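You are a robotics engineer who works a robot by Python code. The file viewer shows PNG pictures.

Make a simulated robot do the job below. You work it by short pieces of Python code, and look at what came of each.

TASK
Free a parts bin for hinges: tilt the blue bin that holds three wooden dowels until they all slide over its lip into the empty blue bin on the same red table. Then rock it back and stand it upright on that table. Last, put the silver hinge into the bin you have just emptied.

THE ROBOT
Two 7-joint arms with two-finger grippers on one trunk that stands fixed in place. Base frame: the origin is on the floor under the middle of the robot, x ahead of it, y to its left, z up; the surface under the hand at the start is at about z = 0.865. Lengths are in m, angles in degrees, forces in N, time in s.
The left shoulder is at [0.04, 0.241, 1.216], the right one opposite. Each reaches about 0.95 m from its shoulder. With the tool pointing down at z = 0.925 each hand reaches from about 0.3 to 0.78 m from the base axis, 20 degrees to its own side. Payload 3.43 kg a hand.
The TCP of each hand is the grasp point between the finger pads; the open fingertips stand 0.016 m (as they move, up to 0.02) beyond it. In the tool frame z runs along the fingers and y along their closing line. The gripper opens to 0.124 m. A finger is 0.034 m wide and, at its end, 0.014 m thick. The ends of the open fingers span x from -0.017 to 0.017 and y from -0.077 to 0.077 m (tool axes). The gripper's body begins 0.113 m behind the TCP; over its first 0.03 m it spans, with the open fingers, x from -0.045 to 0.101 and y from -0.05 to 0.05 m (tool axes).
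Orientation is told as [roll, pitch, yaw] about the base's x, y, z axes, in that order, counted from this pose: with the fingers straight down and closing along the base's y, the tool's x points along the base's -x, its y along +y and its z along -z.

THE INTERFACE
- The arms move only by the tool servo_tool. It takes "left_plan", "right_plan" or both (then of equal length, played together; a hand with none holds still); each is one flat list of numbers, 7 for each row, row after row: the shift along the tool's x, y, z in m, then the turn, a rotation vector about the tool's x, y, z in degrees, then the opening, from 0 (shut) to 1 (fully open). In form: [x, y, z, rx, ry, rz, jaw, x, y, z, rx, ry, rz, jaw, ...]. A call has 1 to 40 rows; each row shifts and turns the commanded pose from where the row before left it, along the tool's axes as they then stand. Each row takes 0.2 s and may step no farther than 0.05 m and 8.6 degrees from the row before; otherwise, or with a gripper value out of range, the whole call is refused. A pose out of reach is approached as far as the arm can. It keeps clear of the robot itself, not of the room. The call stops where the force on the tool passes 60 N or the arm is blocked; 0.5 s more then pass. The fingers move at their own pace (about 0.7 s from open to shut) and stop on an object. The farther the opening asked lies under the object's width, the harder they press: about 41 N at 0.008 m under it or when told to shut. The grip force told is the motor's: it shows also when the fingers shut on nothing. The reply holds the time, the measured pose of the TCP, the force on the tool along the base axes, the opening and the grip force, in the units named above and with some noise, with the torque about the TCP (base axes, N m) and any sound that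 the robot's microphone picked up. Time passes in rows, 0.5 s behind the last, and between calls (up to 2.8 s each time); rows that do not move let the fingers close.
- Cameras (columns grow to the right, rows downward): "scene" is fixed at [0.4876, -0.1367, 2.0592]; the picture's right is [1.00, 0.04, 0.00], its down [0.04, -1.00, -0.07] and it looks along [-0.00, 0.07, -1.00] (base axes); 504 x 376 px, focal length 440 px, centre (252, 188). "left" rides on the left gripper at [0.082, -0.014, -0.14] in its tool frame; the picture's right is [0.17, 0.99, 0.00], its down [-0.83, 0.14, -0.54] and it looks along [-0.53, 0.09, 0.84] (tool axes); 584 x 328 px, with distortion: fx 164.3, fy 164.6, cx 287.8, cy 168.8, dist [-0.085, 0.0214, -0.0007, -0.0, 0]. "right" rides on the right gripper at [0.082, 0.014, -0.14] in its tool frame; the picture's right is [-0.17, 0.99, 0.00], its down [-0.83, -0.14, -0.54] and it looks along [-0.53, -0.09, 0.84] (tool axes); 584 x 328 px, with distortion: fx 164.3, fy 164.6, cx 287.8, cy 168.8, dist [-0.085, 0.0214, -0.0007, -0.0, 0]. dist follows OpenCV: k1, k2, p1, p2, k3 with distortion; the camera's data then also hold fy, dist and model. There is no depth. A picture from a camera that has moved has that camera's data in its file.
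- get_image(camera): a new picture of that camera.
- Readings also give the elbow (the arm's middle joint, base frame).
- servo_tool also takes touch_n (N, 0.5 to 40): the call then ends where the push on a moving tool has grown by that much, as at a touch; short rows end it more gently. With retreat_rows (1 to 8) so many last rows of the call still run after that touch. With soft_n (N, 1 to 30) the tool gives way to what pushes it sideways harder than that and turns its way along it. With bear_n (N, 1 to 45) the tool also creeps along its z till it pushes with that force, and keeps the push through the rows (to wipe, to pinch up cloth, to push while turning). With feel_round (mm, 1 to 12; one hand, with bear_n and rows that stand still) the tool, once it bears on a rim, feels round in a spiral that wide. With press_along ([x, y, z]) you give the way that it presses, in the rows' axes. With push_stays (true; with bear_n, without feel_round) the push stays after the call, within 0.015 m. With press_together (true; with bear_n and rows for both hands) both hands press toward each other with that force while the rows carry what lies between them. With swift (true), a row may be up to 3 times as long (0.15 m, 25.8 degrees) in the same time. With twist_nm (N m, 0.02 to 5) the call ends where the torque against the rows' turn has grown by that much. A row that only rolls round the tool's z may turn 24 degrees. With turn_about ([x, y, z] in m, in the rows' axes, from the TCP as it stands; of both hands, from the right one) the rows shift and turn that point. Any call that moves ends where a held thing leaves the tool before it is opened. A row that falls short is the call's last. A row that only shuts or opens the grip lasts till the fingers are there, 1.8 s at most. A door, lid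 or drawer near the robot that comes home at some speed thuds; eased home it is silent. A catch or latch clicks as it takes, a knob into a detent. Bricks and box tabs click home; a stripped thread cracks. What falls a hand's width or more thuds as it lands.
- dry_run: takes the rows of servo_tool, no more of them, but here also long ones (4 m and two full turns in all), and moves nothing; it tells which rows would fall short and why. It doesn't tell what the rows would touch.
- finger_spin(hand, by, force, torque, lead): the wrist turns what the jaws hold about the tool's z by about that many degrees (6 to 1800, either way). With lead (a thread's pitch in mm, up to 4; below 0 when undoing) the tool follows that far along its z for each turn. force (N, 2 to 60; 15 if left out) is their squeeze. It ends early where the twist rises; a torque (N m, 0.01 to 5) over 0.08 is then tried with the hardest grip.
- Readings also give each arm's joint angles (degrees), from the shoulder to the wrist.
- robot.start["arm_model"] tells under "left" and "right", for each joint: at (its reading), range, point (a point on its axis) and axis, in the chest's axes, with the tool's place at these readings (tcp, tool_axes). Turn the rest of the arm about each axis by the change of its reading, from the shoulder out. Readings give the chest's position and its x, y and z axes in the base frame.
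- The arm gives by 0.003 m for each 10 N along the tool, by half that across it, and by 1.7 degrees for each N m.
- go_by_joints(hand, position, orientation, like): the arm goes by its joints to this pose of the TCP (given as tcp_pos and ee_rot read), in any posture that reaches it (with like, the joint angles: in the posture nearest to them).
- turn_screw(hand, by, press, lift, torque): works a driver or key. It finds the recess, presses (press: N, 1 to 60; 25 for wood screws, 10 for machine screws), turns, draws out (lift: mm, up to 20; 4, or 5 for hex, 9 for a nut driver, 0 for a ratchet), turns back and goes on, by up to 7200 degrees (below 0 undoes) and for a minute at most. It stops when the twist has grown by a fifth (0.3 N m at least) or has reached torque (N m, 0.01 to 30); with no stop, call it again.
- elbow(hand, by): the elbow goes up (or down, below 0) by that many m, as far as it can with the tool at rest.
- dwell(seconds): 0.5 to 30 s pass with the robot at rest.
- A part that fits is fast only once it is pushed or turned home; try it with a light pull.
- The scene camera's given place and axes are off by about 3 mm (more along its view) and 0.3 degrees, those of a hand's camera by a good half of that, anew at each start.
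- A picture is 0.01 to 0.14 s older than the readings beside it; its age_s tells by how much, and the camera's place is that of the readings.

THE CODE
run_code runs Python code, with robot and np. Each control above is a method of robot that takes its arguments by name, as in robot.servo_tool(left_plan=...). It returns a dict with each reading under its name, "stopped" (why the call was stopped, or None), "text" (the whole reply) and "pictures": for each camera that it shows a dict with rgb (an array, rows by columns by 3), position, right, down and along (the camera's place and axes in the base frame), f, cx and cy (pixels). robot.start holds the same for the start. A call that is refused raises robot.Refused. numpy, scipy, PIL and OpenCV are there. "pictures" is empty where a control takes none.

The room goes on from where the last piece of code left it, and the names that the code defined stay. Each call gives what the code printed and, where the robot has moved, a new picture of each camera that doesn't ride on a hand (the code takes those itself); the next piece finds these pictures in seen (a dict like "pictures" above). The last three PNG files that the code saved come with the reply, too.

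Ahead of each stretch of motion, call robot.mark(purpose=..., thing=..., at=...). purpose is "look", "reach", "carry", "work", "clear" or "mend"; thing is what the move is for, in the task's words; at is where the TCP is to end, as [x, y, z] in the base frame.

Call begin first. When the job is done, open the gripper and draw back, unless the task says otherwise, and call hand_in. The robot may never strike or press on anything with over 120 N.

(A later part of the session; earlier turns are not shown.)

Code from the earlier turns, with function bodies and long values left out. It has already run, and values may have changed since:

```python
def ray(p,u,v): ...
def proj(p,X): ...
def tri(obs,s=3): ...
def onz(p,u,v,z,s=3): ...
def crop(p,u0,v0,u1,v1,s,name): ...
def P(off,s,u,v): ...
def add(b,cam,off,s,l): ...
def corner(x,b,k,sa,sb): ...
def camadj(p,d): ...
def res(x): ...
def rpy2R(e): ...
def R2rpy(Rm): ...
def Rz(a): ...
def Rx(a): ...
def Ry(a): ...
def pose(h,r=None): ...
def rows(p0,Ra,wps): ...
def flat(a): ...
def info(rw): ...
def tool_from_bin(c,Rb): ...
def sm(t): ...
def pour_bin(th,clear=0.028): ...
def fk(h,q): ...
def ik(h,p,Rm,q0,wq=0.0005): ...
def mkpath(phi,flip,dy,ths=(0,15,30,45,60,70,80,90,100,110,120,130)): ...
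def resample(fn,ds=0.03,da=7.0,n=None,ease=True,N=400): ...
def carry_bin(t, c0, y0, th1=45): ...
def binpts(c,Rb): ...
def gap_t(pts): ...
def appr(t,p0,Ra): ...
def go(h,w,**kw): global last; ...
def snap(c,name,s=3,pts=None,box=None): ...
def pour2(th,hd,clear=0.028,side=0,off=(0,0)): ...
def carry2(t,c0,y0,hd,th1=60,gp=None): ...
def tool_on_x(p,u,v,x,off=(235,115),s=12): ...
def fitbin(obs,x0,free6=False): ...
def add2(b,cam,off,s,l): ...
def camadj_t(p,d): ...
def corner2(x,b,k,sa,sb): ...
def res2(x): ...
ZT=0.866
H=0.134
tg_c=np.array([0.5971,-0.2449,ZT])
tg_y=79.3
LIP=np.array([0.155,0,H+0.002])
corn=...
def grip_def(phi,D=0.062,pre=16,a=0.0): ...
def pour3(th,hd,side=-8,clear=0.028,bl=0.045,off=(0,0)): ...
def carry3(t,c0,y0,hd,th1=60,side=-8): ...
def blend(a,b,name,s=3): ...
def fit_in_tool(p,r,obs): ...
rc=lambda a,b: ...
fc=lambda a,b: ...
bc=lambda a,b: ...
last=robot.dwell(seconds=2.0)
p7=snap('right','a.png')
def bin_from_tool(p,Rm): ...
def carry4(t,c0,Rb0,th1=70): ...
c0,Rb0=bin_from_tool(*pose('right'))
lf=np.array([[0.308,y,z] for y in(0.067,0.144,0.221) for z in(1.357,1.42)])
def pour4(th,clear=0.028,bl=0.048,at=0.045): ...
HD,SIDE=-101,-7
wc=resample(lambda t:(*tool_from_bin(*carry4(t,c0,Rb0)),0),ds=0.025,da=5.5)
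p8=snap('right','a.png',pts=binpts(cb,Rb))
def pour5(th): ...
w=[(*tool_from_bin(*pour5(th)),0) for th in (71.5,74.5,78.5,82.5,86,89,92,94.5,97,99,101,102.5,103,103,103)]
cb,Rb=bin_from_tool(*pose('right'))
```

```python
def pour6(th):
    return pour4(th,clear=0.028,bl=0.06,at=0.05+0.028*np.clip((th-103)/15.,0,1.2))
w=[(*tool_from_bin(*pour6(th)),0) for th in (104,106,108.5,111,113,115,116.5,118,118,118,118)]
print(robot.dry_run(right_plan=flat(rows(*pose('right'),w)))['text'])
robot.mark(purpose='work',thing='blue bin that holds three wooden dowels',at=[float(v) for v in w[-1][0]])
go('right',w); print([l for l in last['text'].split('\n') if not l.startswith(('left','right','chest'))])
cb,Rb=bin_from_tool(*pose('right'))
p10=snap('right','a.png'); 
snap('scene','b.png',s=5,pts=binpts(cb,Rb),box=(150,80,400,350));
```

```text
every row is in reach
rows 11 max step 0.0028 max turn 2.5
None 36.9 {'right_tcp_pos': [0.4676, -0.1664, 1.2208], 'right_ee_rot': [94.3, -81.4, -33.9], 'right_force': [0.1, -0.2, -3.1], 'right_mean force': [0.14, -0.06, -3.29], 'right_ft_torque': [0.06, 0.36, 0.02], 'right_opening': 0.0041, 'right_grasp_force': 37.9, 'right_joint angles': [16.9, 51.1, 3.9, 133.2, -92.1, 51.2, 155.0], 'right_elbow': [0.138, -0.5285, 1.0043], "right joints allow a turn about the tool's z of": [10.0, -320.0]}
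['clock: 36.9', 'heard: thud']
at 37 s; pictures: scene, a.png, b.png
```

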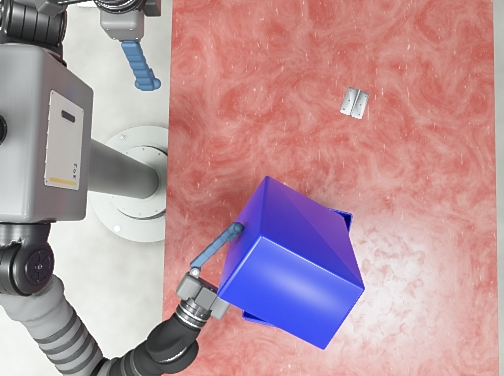

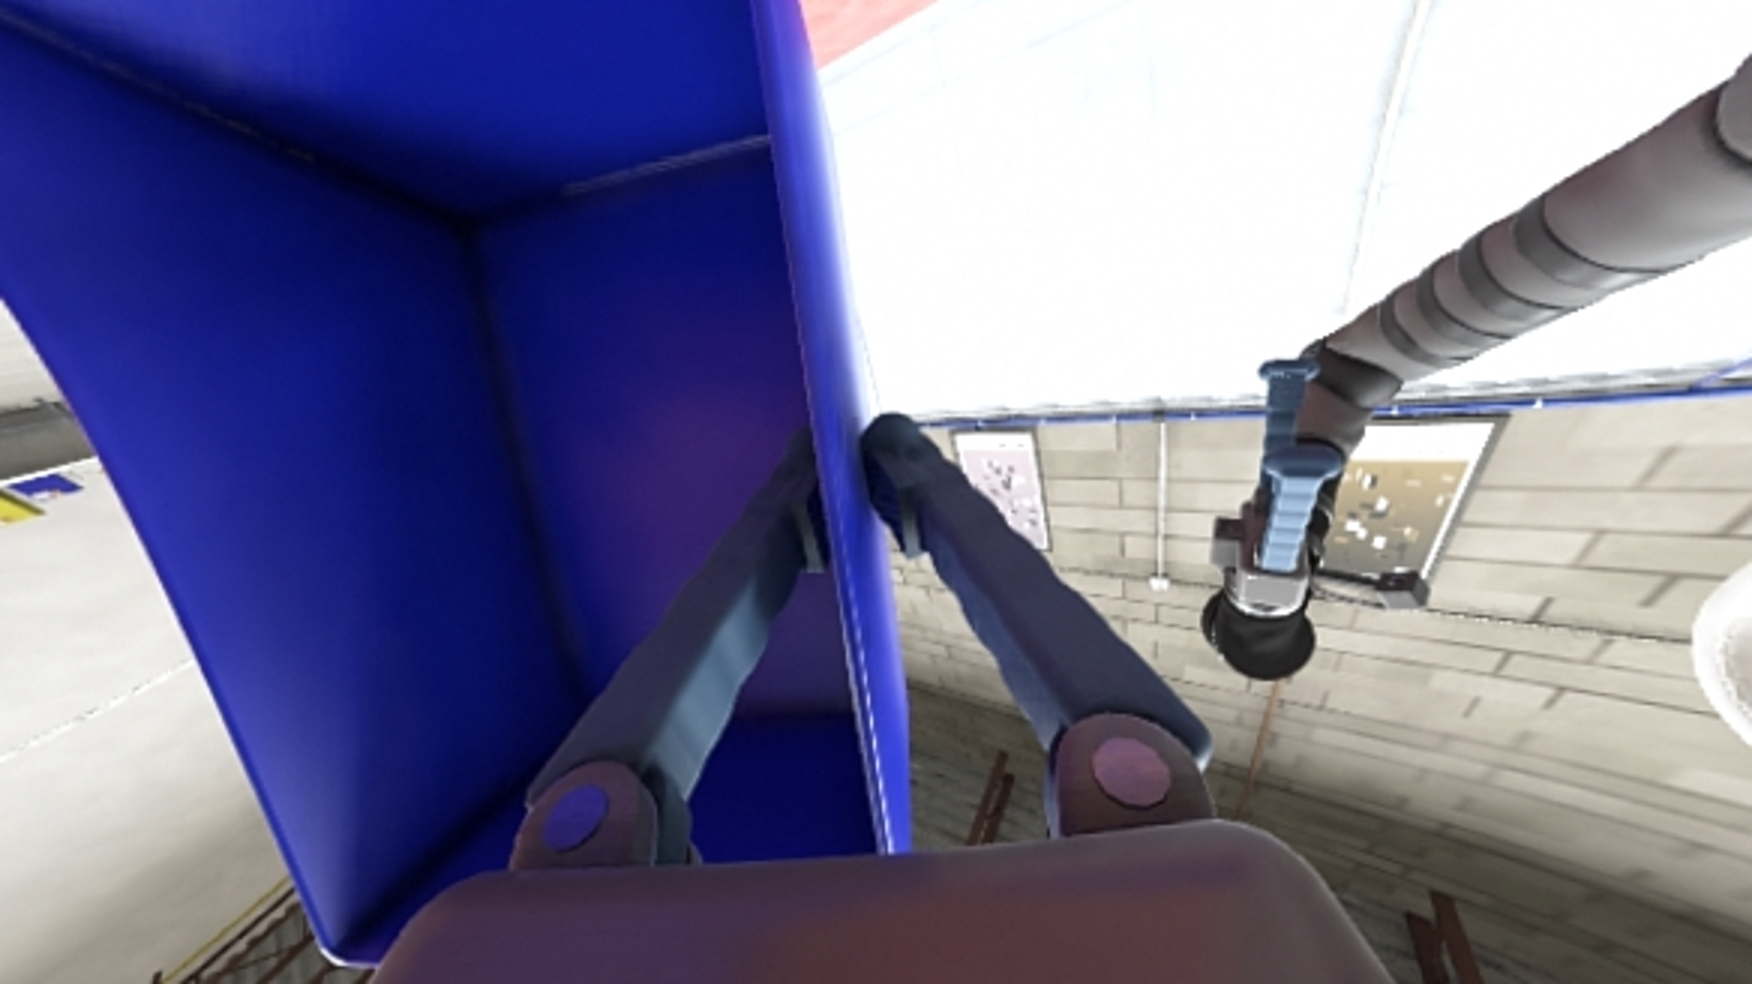

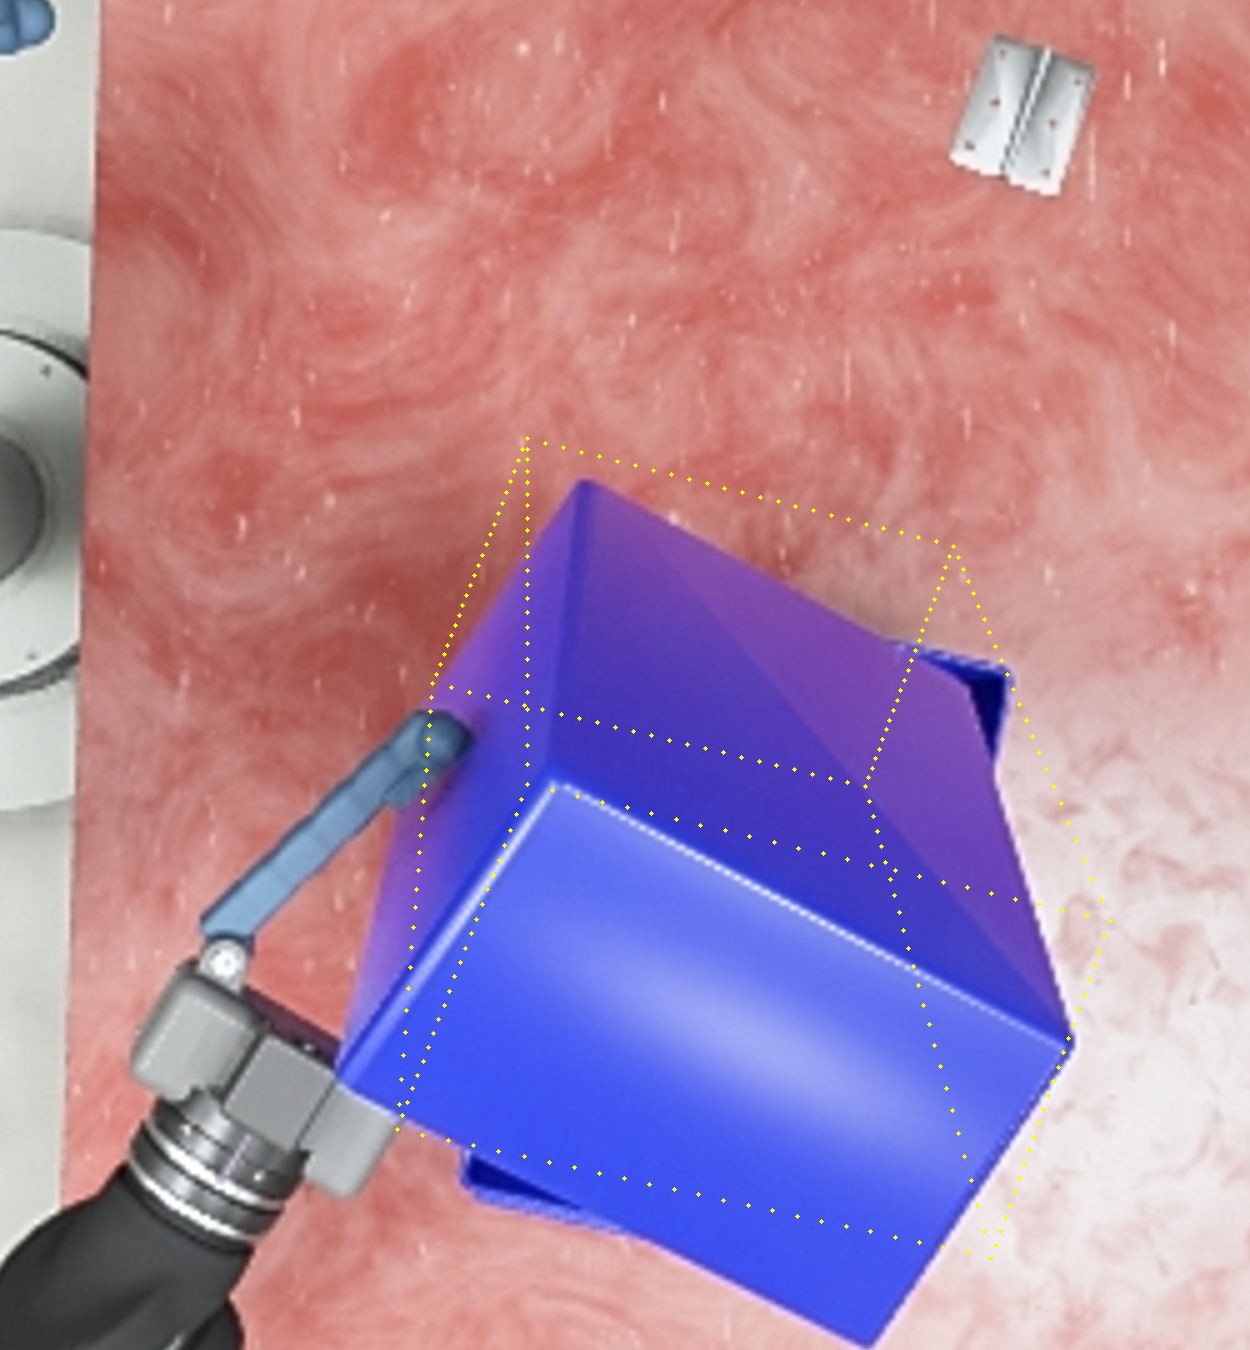

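```python
def back1(t):
    th=118-48*t
    s=sm(t)
    return (*tool_from_bin(*pour4(th,clear=0.028+0.012*np.sin(np.pi*min(t*1.0,1))**1 if t<1 else 0.028,bl=0.06-0.012*s,at=0.078-0.033*s)),0)
w=resample(back1,ds=0.02,da=4.5)
print(robot.dry_run(right_plan=flat(rows(*pose('right'),w)))['text'])
robot.mark(purpose='work',thing='blue bin, rocked back',at=[float(v) for v in w[-1][0]])
go('right',w); print([l for l in last['text'].split('\n') if not l.startswith(('left','right','chest'))])
cb,Rb=bin_from_tool(*pose('right'))
p11=snap('right','a.png'); blend(p8,p11,'c.png')
snap('scene','b.png',s=5,pts=binpts(cb,Rb),box=(150,80,400,350));
```

```text
every row is in reach
rows 13 max step 0.0114 max turn 4.32
None 40.0 {'right_tcp_pos': [0.4874, -0.1144, 1.2153], 'right_ee_rot': [-7.3, -44.9, 70.8], 'right_force': [0.0, -0.2, -3.5], 'right_ft_torque': [-0.03, 0.34, -0.01], 'right_opening': 0.0045, 'right_grasp_force': 38.2, 'right_joint angles': [78.8, 50.6, -44.3, 120.8, -113.3, 96.5, 152.9], 'right_elbow': [0.2875, -0.5077, 1.1889], "right joints allow a turn about the tool's z of": [20.0, -330.0]}
['clock: 40.0']
at 40 s; pictures: scene, a.png, c.png, b.png
```

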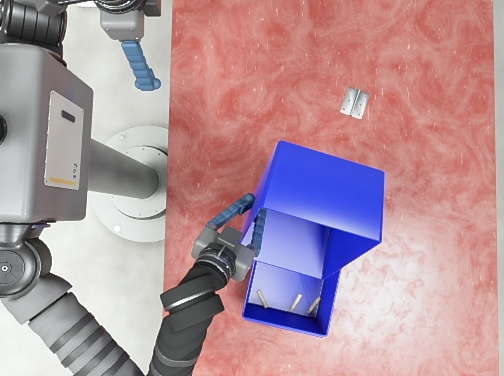

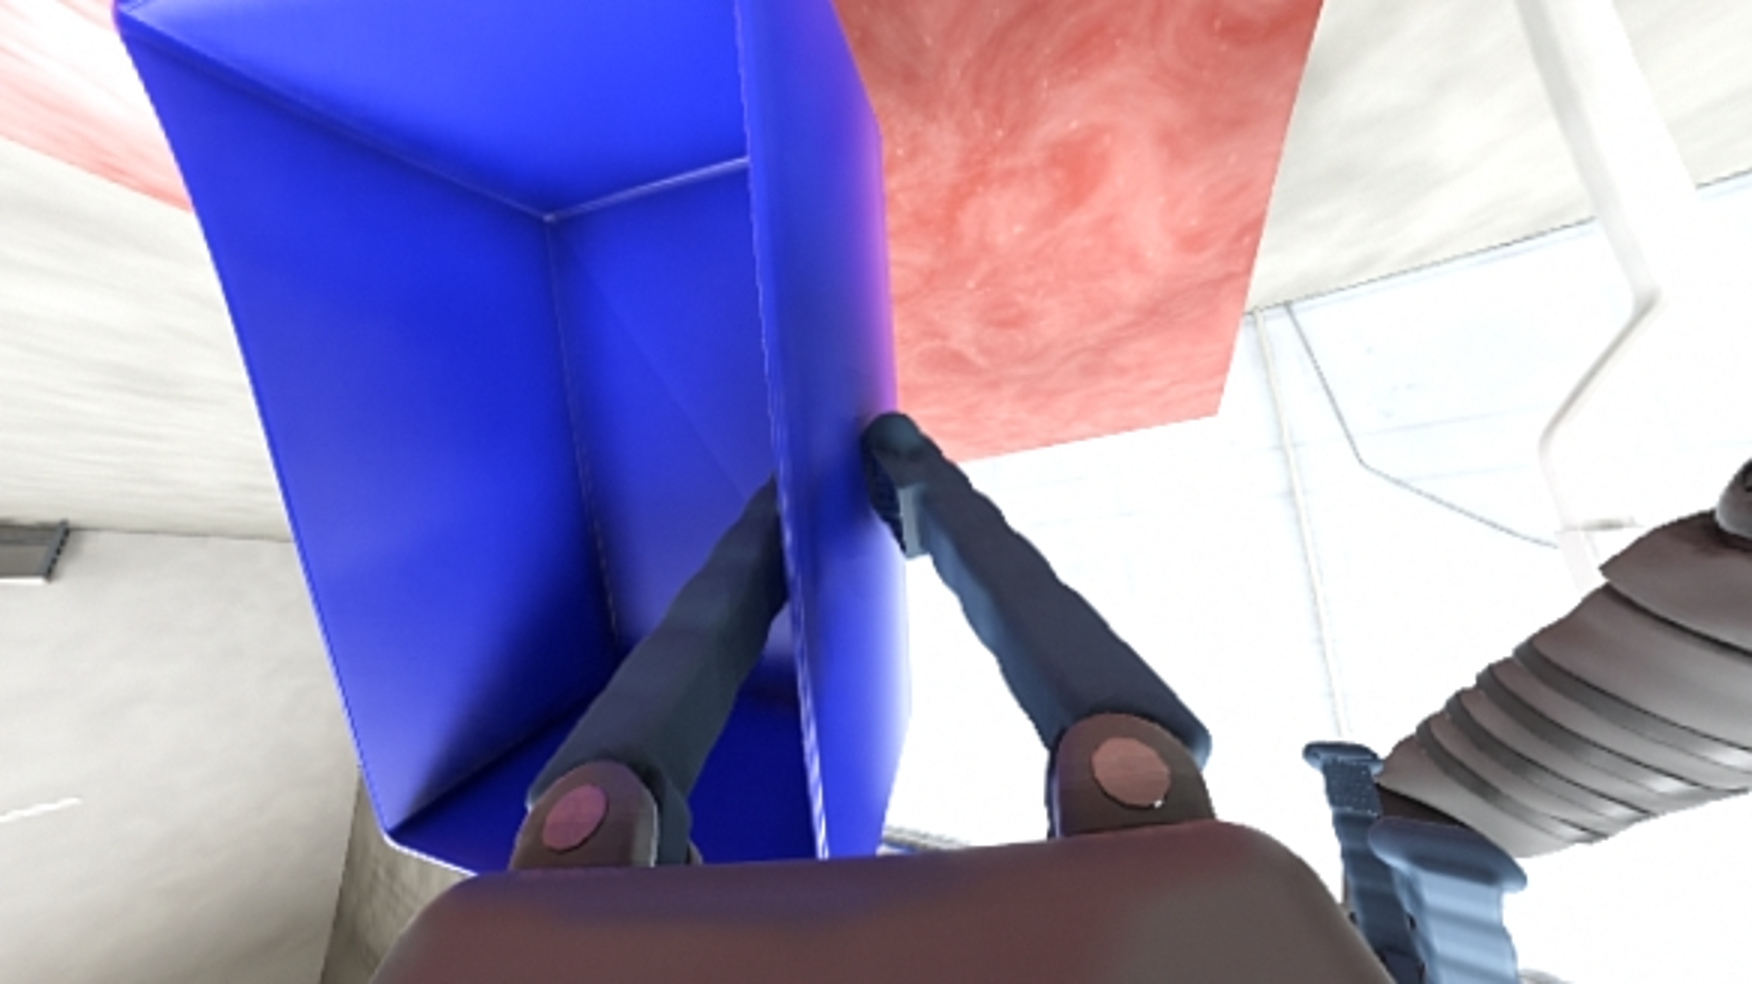

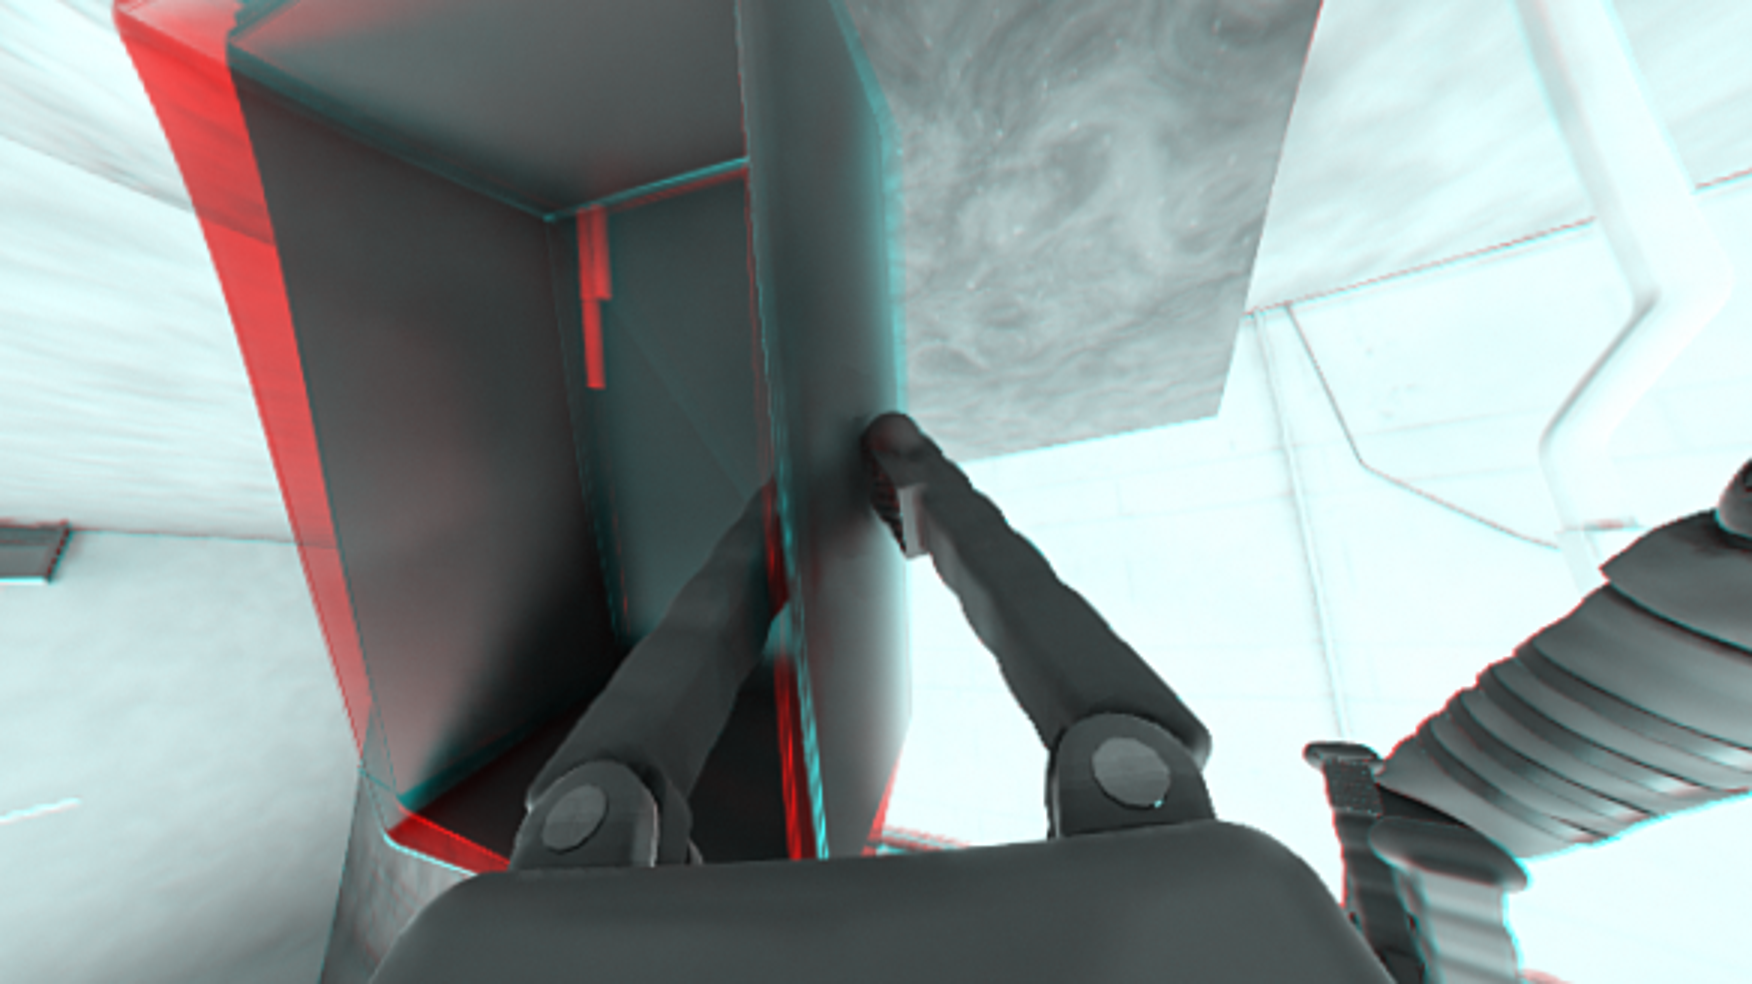

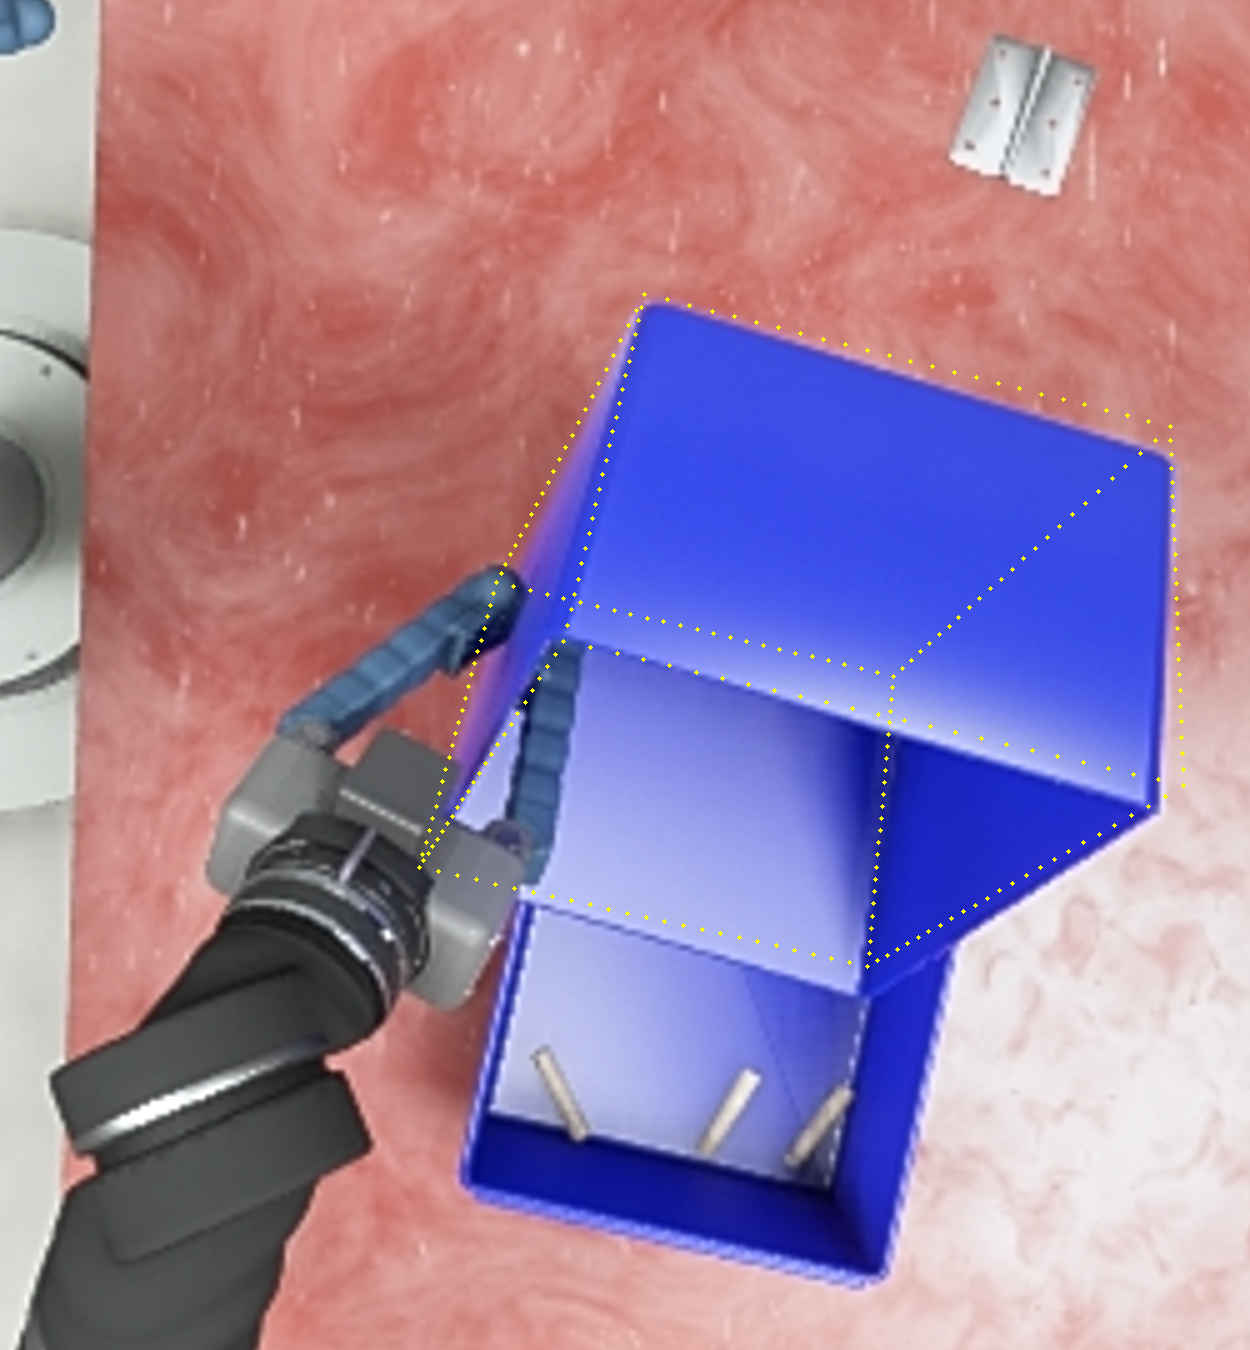

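```python
put_c=np.array([0.418,0.134,ZT]); put_y=11.0
ch=put_c+[0,0,0.032]
def back2(t):
    c,Rb=carry4(1-t,ch,Rz(put_y))
    return (*tool_from_bin(c+[0,0,0.006*np.sin(np.pi*t)],Rb),0)
w=resample(back2,ds=0.026,da=5.8)
print('gap',min(gap_t(binpts(*bin_from_tool(p,Rm))) for p,Rm,j in w), len(w))
dr=robot.dry_run(right_plan=flat(rows(*pose('right'),w)))['text'];print(dr)
assert 'every row' in dr
robot.mark(purpose='carry',thing='emptied blue bin',at=[float(v) for v in tool_from_bin(put_c,Rz(put_y))[0]])
go('right',w); print([l for l in last['text'].split('\n') if not l.startswith(('left','right','chest'))])
cb,Rb=bin_from_tool(*pose('right'))
p12=snap('right','a.png'); blend(p7,p12,'c.png')
ps=snap('scene','b.png',s=5,pts=binpts(cb,Rb),box=(120,30,380,350));
```

```text
gap 0.028292972401298577 32
every row is in reach
rows 32 max step 0.0251 max turn 5.6
None 47.3 {'right_tcp_pos': [0.4322, 0.0353, 0.9788], 'right_ee_rot': [-18.6, 24.7, -170.1], 'right_force': [0.2, 1.0, -3.7], 'right_ft_torque': [-0.35, -0.01, 0.02], 'right_opening': 0.0048, 'right_grasp_force': 38.5, 'right_joint angles': [88.0, 29.2, -92.9, 128.6, -142.3, 82.3, 66.9], 'right_elbow': [0.3745, -0.3946, 1.2005], "right joints allow a turn about the tool's z of": [130.0, -330.0]}
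['clock: 47.3']
at 47 s; pictures: scene, a.png, c.png, b.png
```

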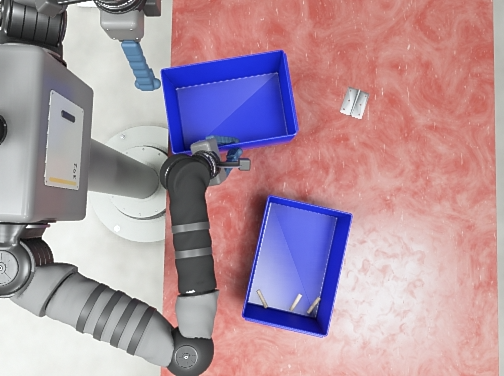

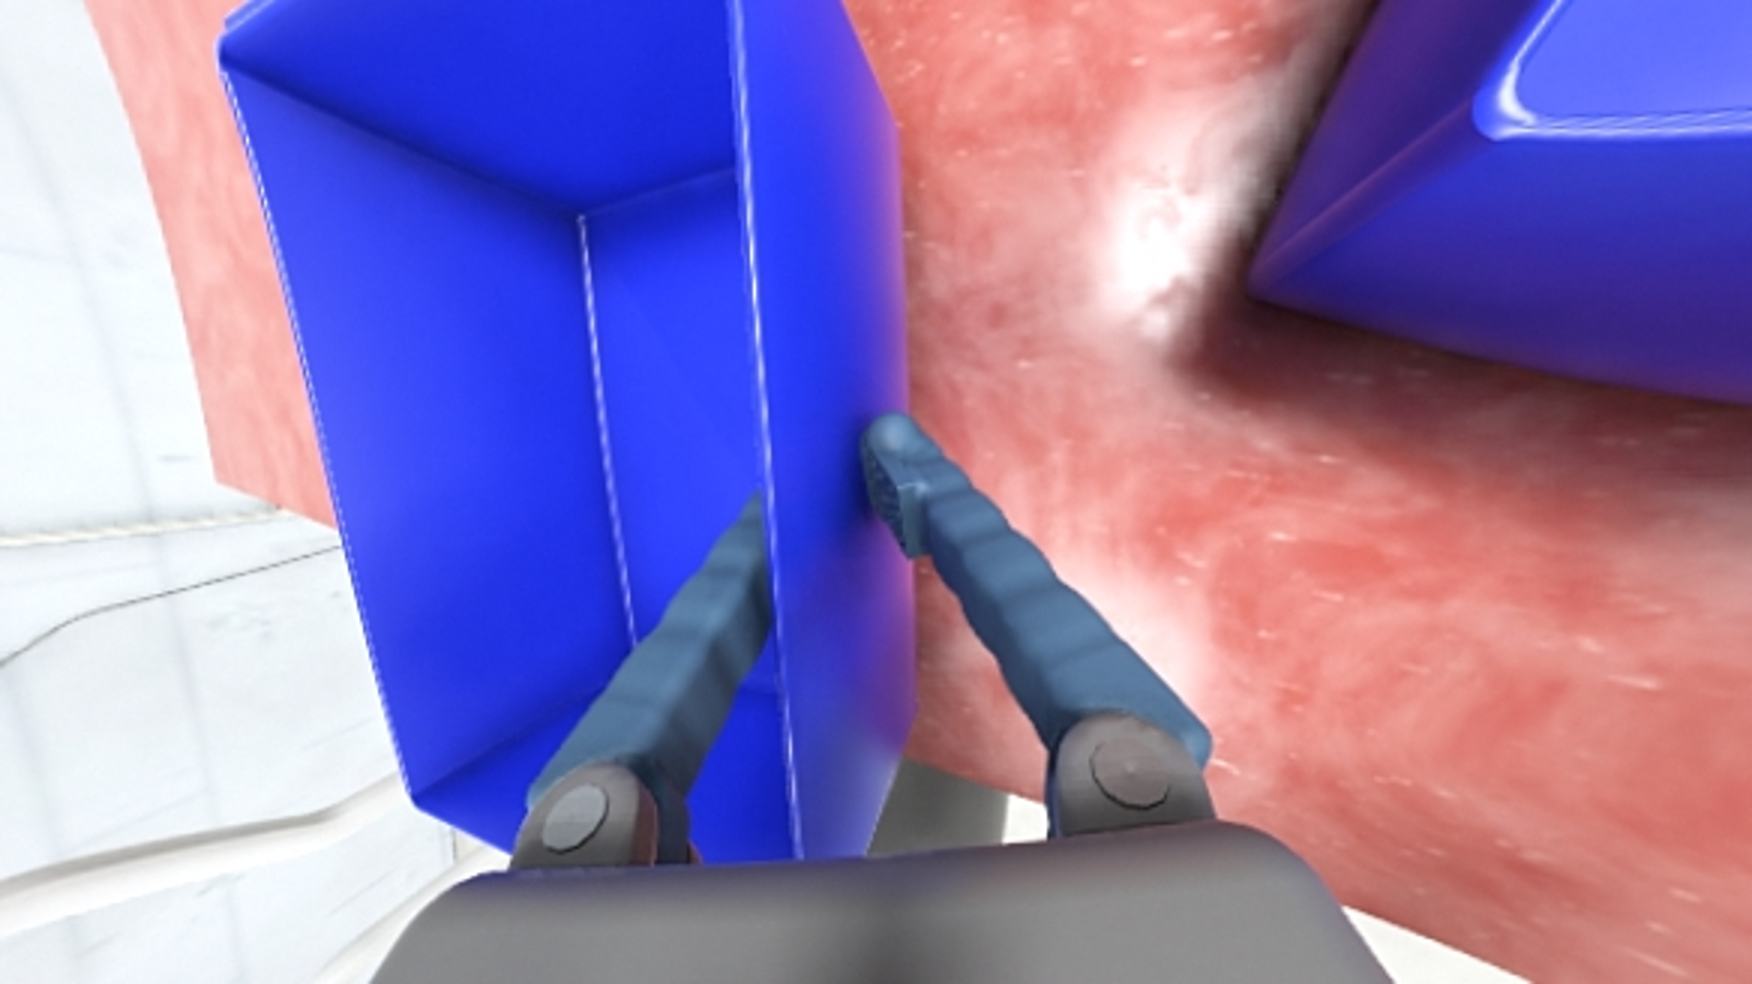

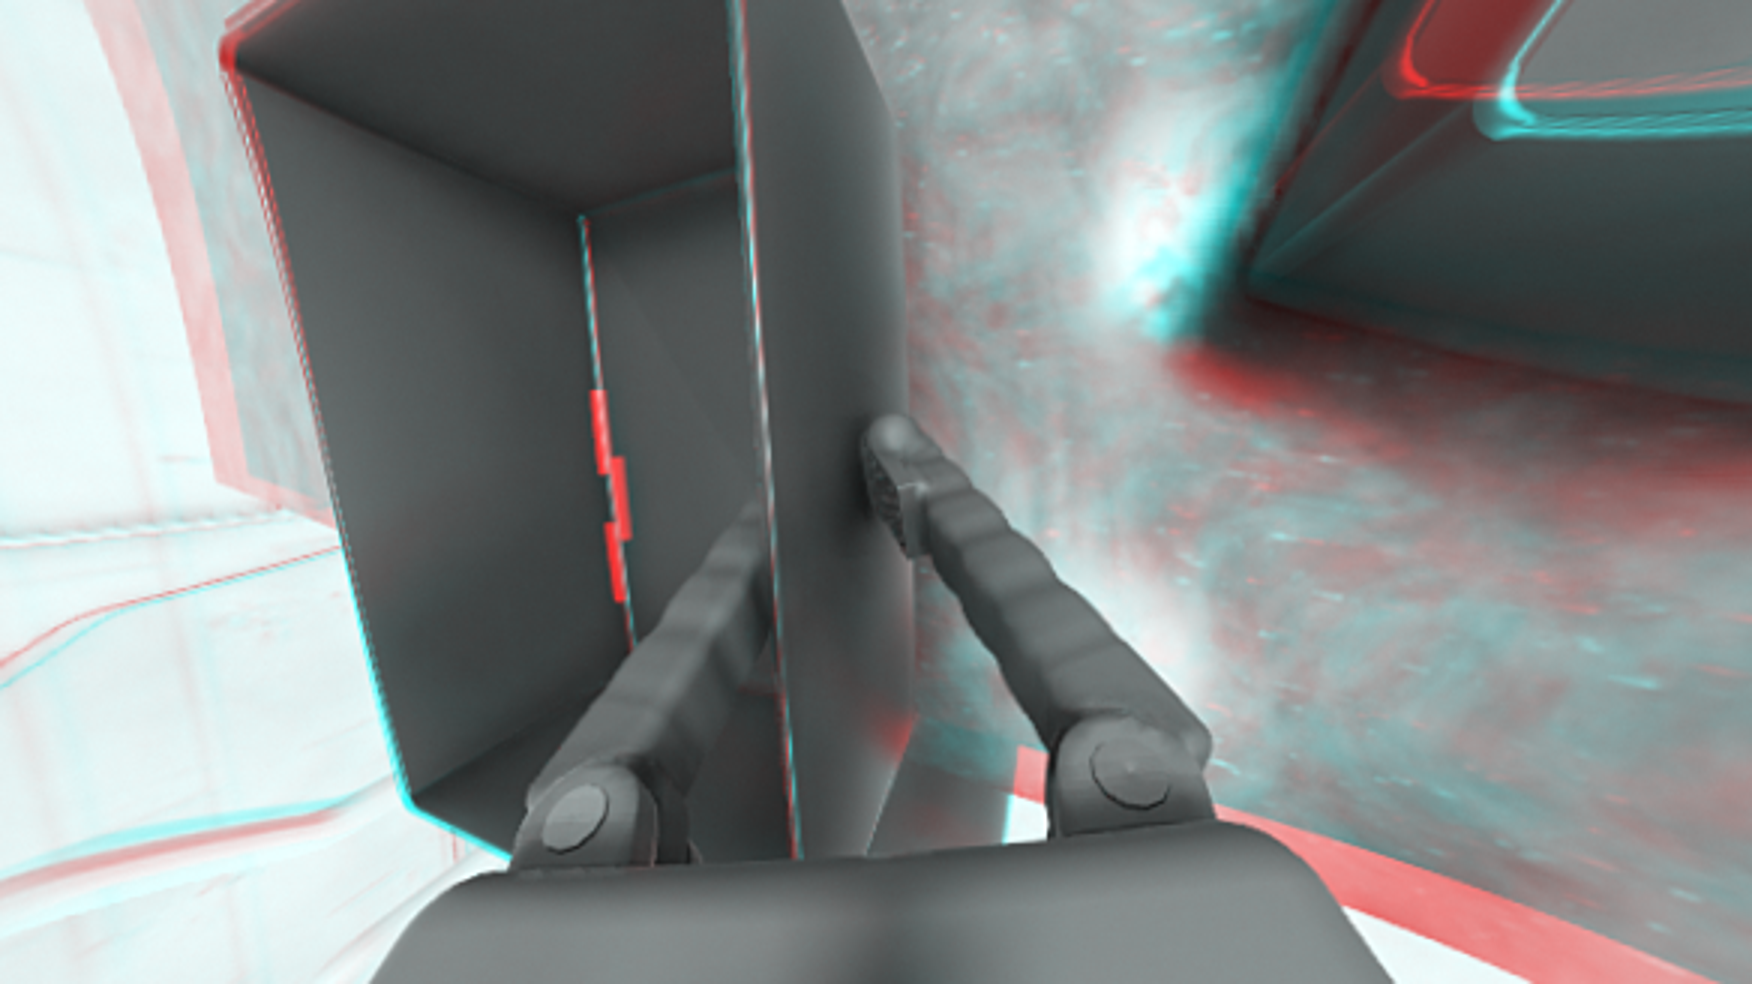

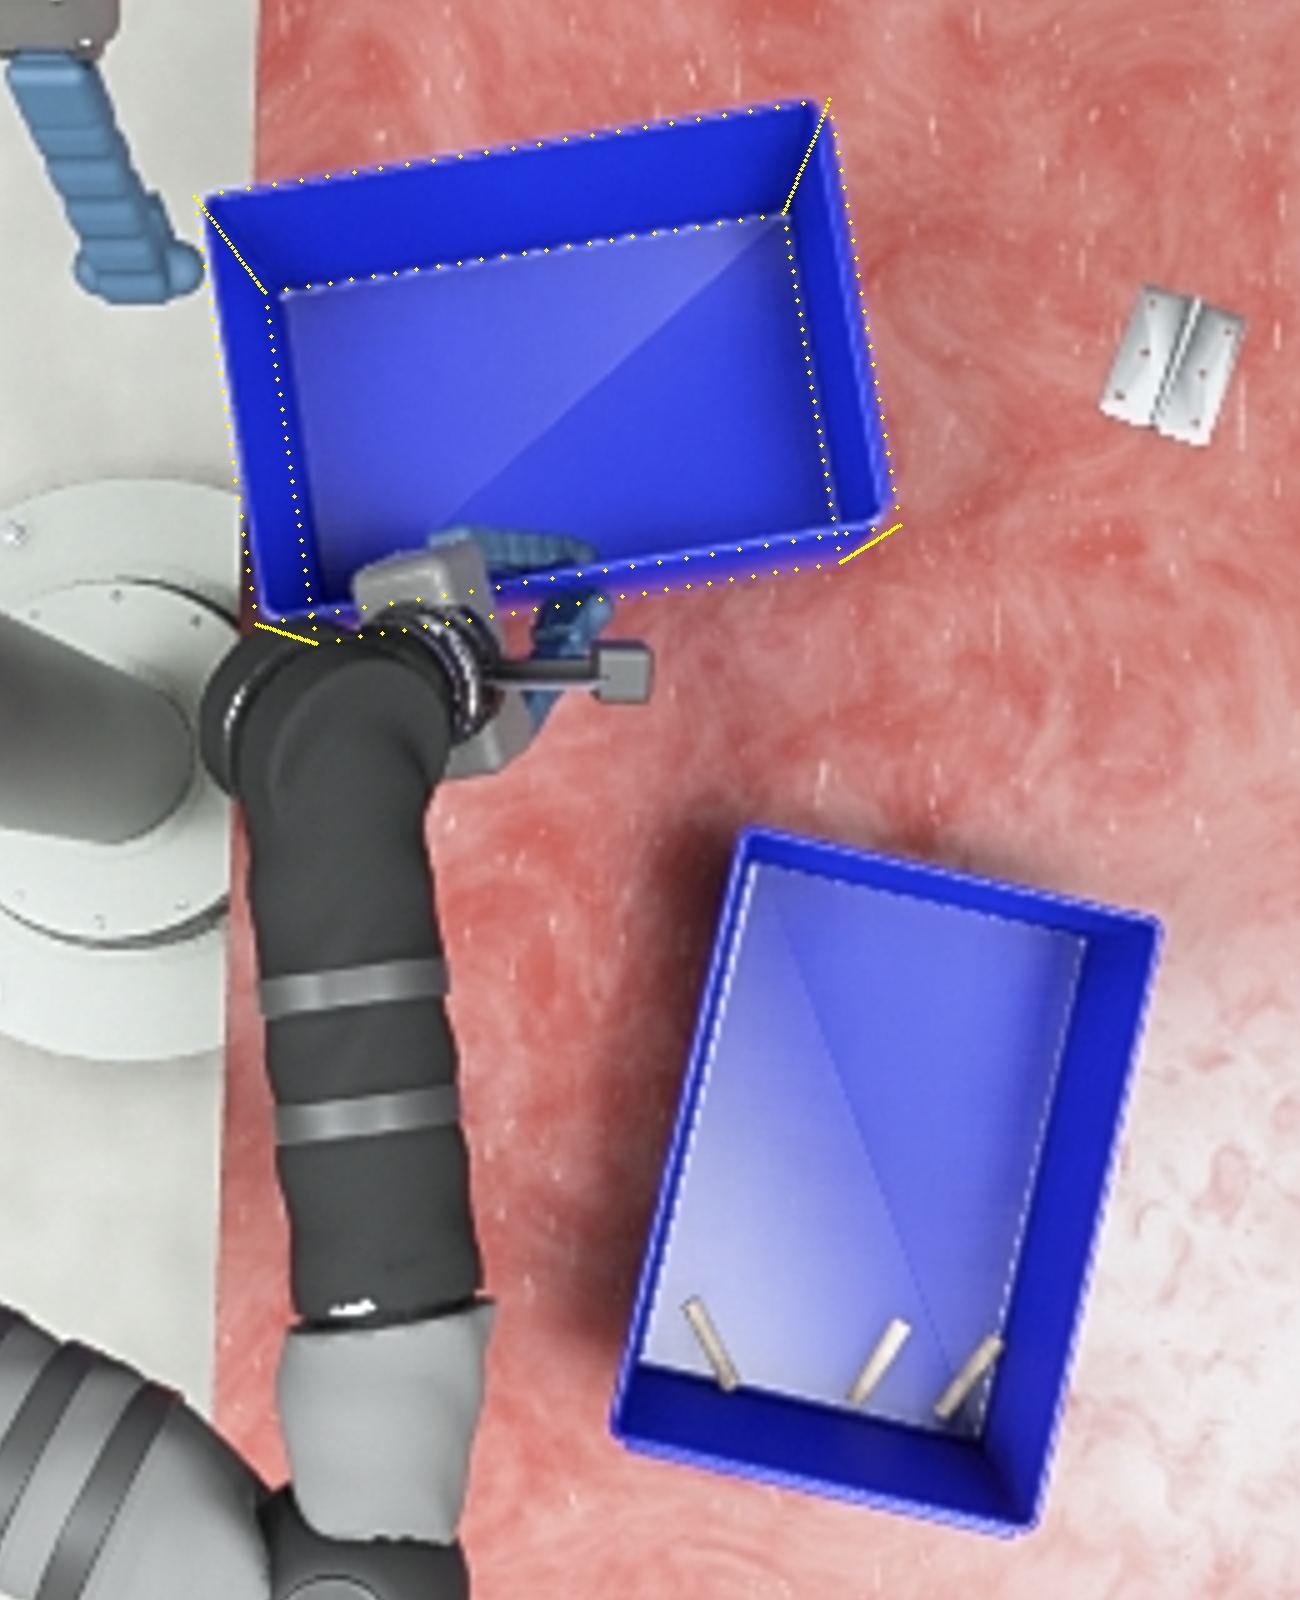

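```python
pa,Ra=pose('right')
w=[(np.r_[pa[:2],z],Ra,0) for z in (0.970,0.960,0.952,0.948,0.946,0.9445,0.9435)]
robot.mark(purpose='carry',thing='emptied blue bin',at=[float(pa[0]),float(pa[1]),0.945])
go('right',w,touch_n=4.5)
```

```text
rows 7 max step 0.01 max turn 0.0
stopped in row 7 (right hand): the force on the tool changed by as much as was asked; the commanded pose now lies on the row's line, as far along as the tool got 49.9 {'right_tcp_pos': [0.4311, 0.0347, 0.9476], 'right_ee_rot': [-18.8, 24.1, -170.1], 'right_force': [0.4, 0.4, -1.4], 'right_ft_torque': [-0.3, 0.21, 0.0], 'right_opening': 0.0048, 'right_grasp_force': 38.4, 'right_joint angles': [85.5, 29.1, -95.9, 127.7, -145.2, 79.4, 68.4], 'right_elbow': [0.3731, -0.3919, 1.1875], "right joints allow a turn about the tool's z of": [130.0, -330.0]}
at 50 s; pictures: scene
```

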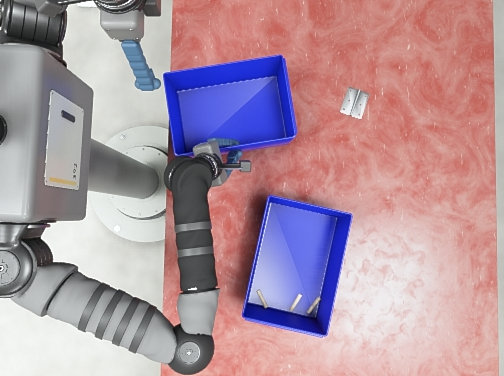

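```python
pa,Ra=pose('right')
w=[(pa+[0,0,-0.001],Ra,0.35),(pa+[0,0,-0.001],Ra,0.35),(pa+[0,0,-0.001],Ra,0.35)]
for d in ([0,0,0.008],[-0.002,-0.001,0.028],[-0.005,-0.003,0.056],[-0.008,-0.006,0.085],[-0.012,-0.018,0.115],[-0.018,-0.042,0.142],[-0.025,-0.075,0.162],[-0.032,-0.112,0.175],[-0.038,-0.148,0.182],[-0.042,-0.175,0.185],[-0.044,-0.188,0.186]):
    w.append((pa+d,Ra,0.35))
dr=robot.dry_run(right_plan=flat(rows(*pose('right'),w)))['text'];print(dr)
assert 'every row' in dr
robot.mark(purpose='clear',thing='emptied blue bin',at=[float(v) for v in w[-1][0]])
go('right',w); print([l for l in last['text'].split('\n') if not l.startswith(('left','right','chest'))])
ps=snap('scene','b.png',s=5,pts=binpts(put_c,Rz(put_y)),box=(120,30,380,350));
pr=snap('right','a.png')
```

```text
every row is in reach
rows 14 max step 0.0398 max turn 0.0
None 53.3 {'right_tcp_pos': [0.3857, -0.1507, 1.133], 'right_ee_rot': [-18.5, 24.7, -170.0], 'right_force': [-0.5, 0.8, 0.0], 'right_ft_torque': [-0.01, -0.02, 0.02], 'right_opening': 0.043, 'right_grasp_force': 0.0, 'right_joint angles': [102.3, 64.3, -74.7, 140.9, -108.1, 90.3, 39.5], 'right_elbow': [0.2197, -0.5591, 1.2623], "right joints allow a turn about the tool's z of": [170.0, -210.0]}
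['clock: 53.3']
at 53 s; pictures: scene, b.png, a.png
```

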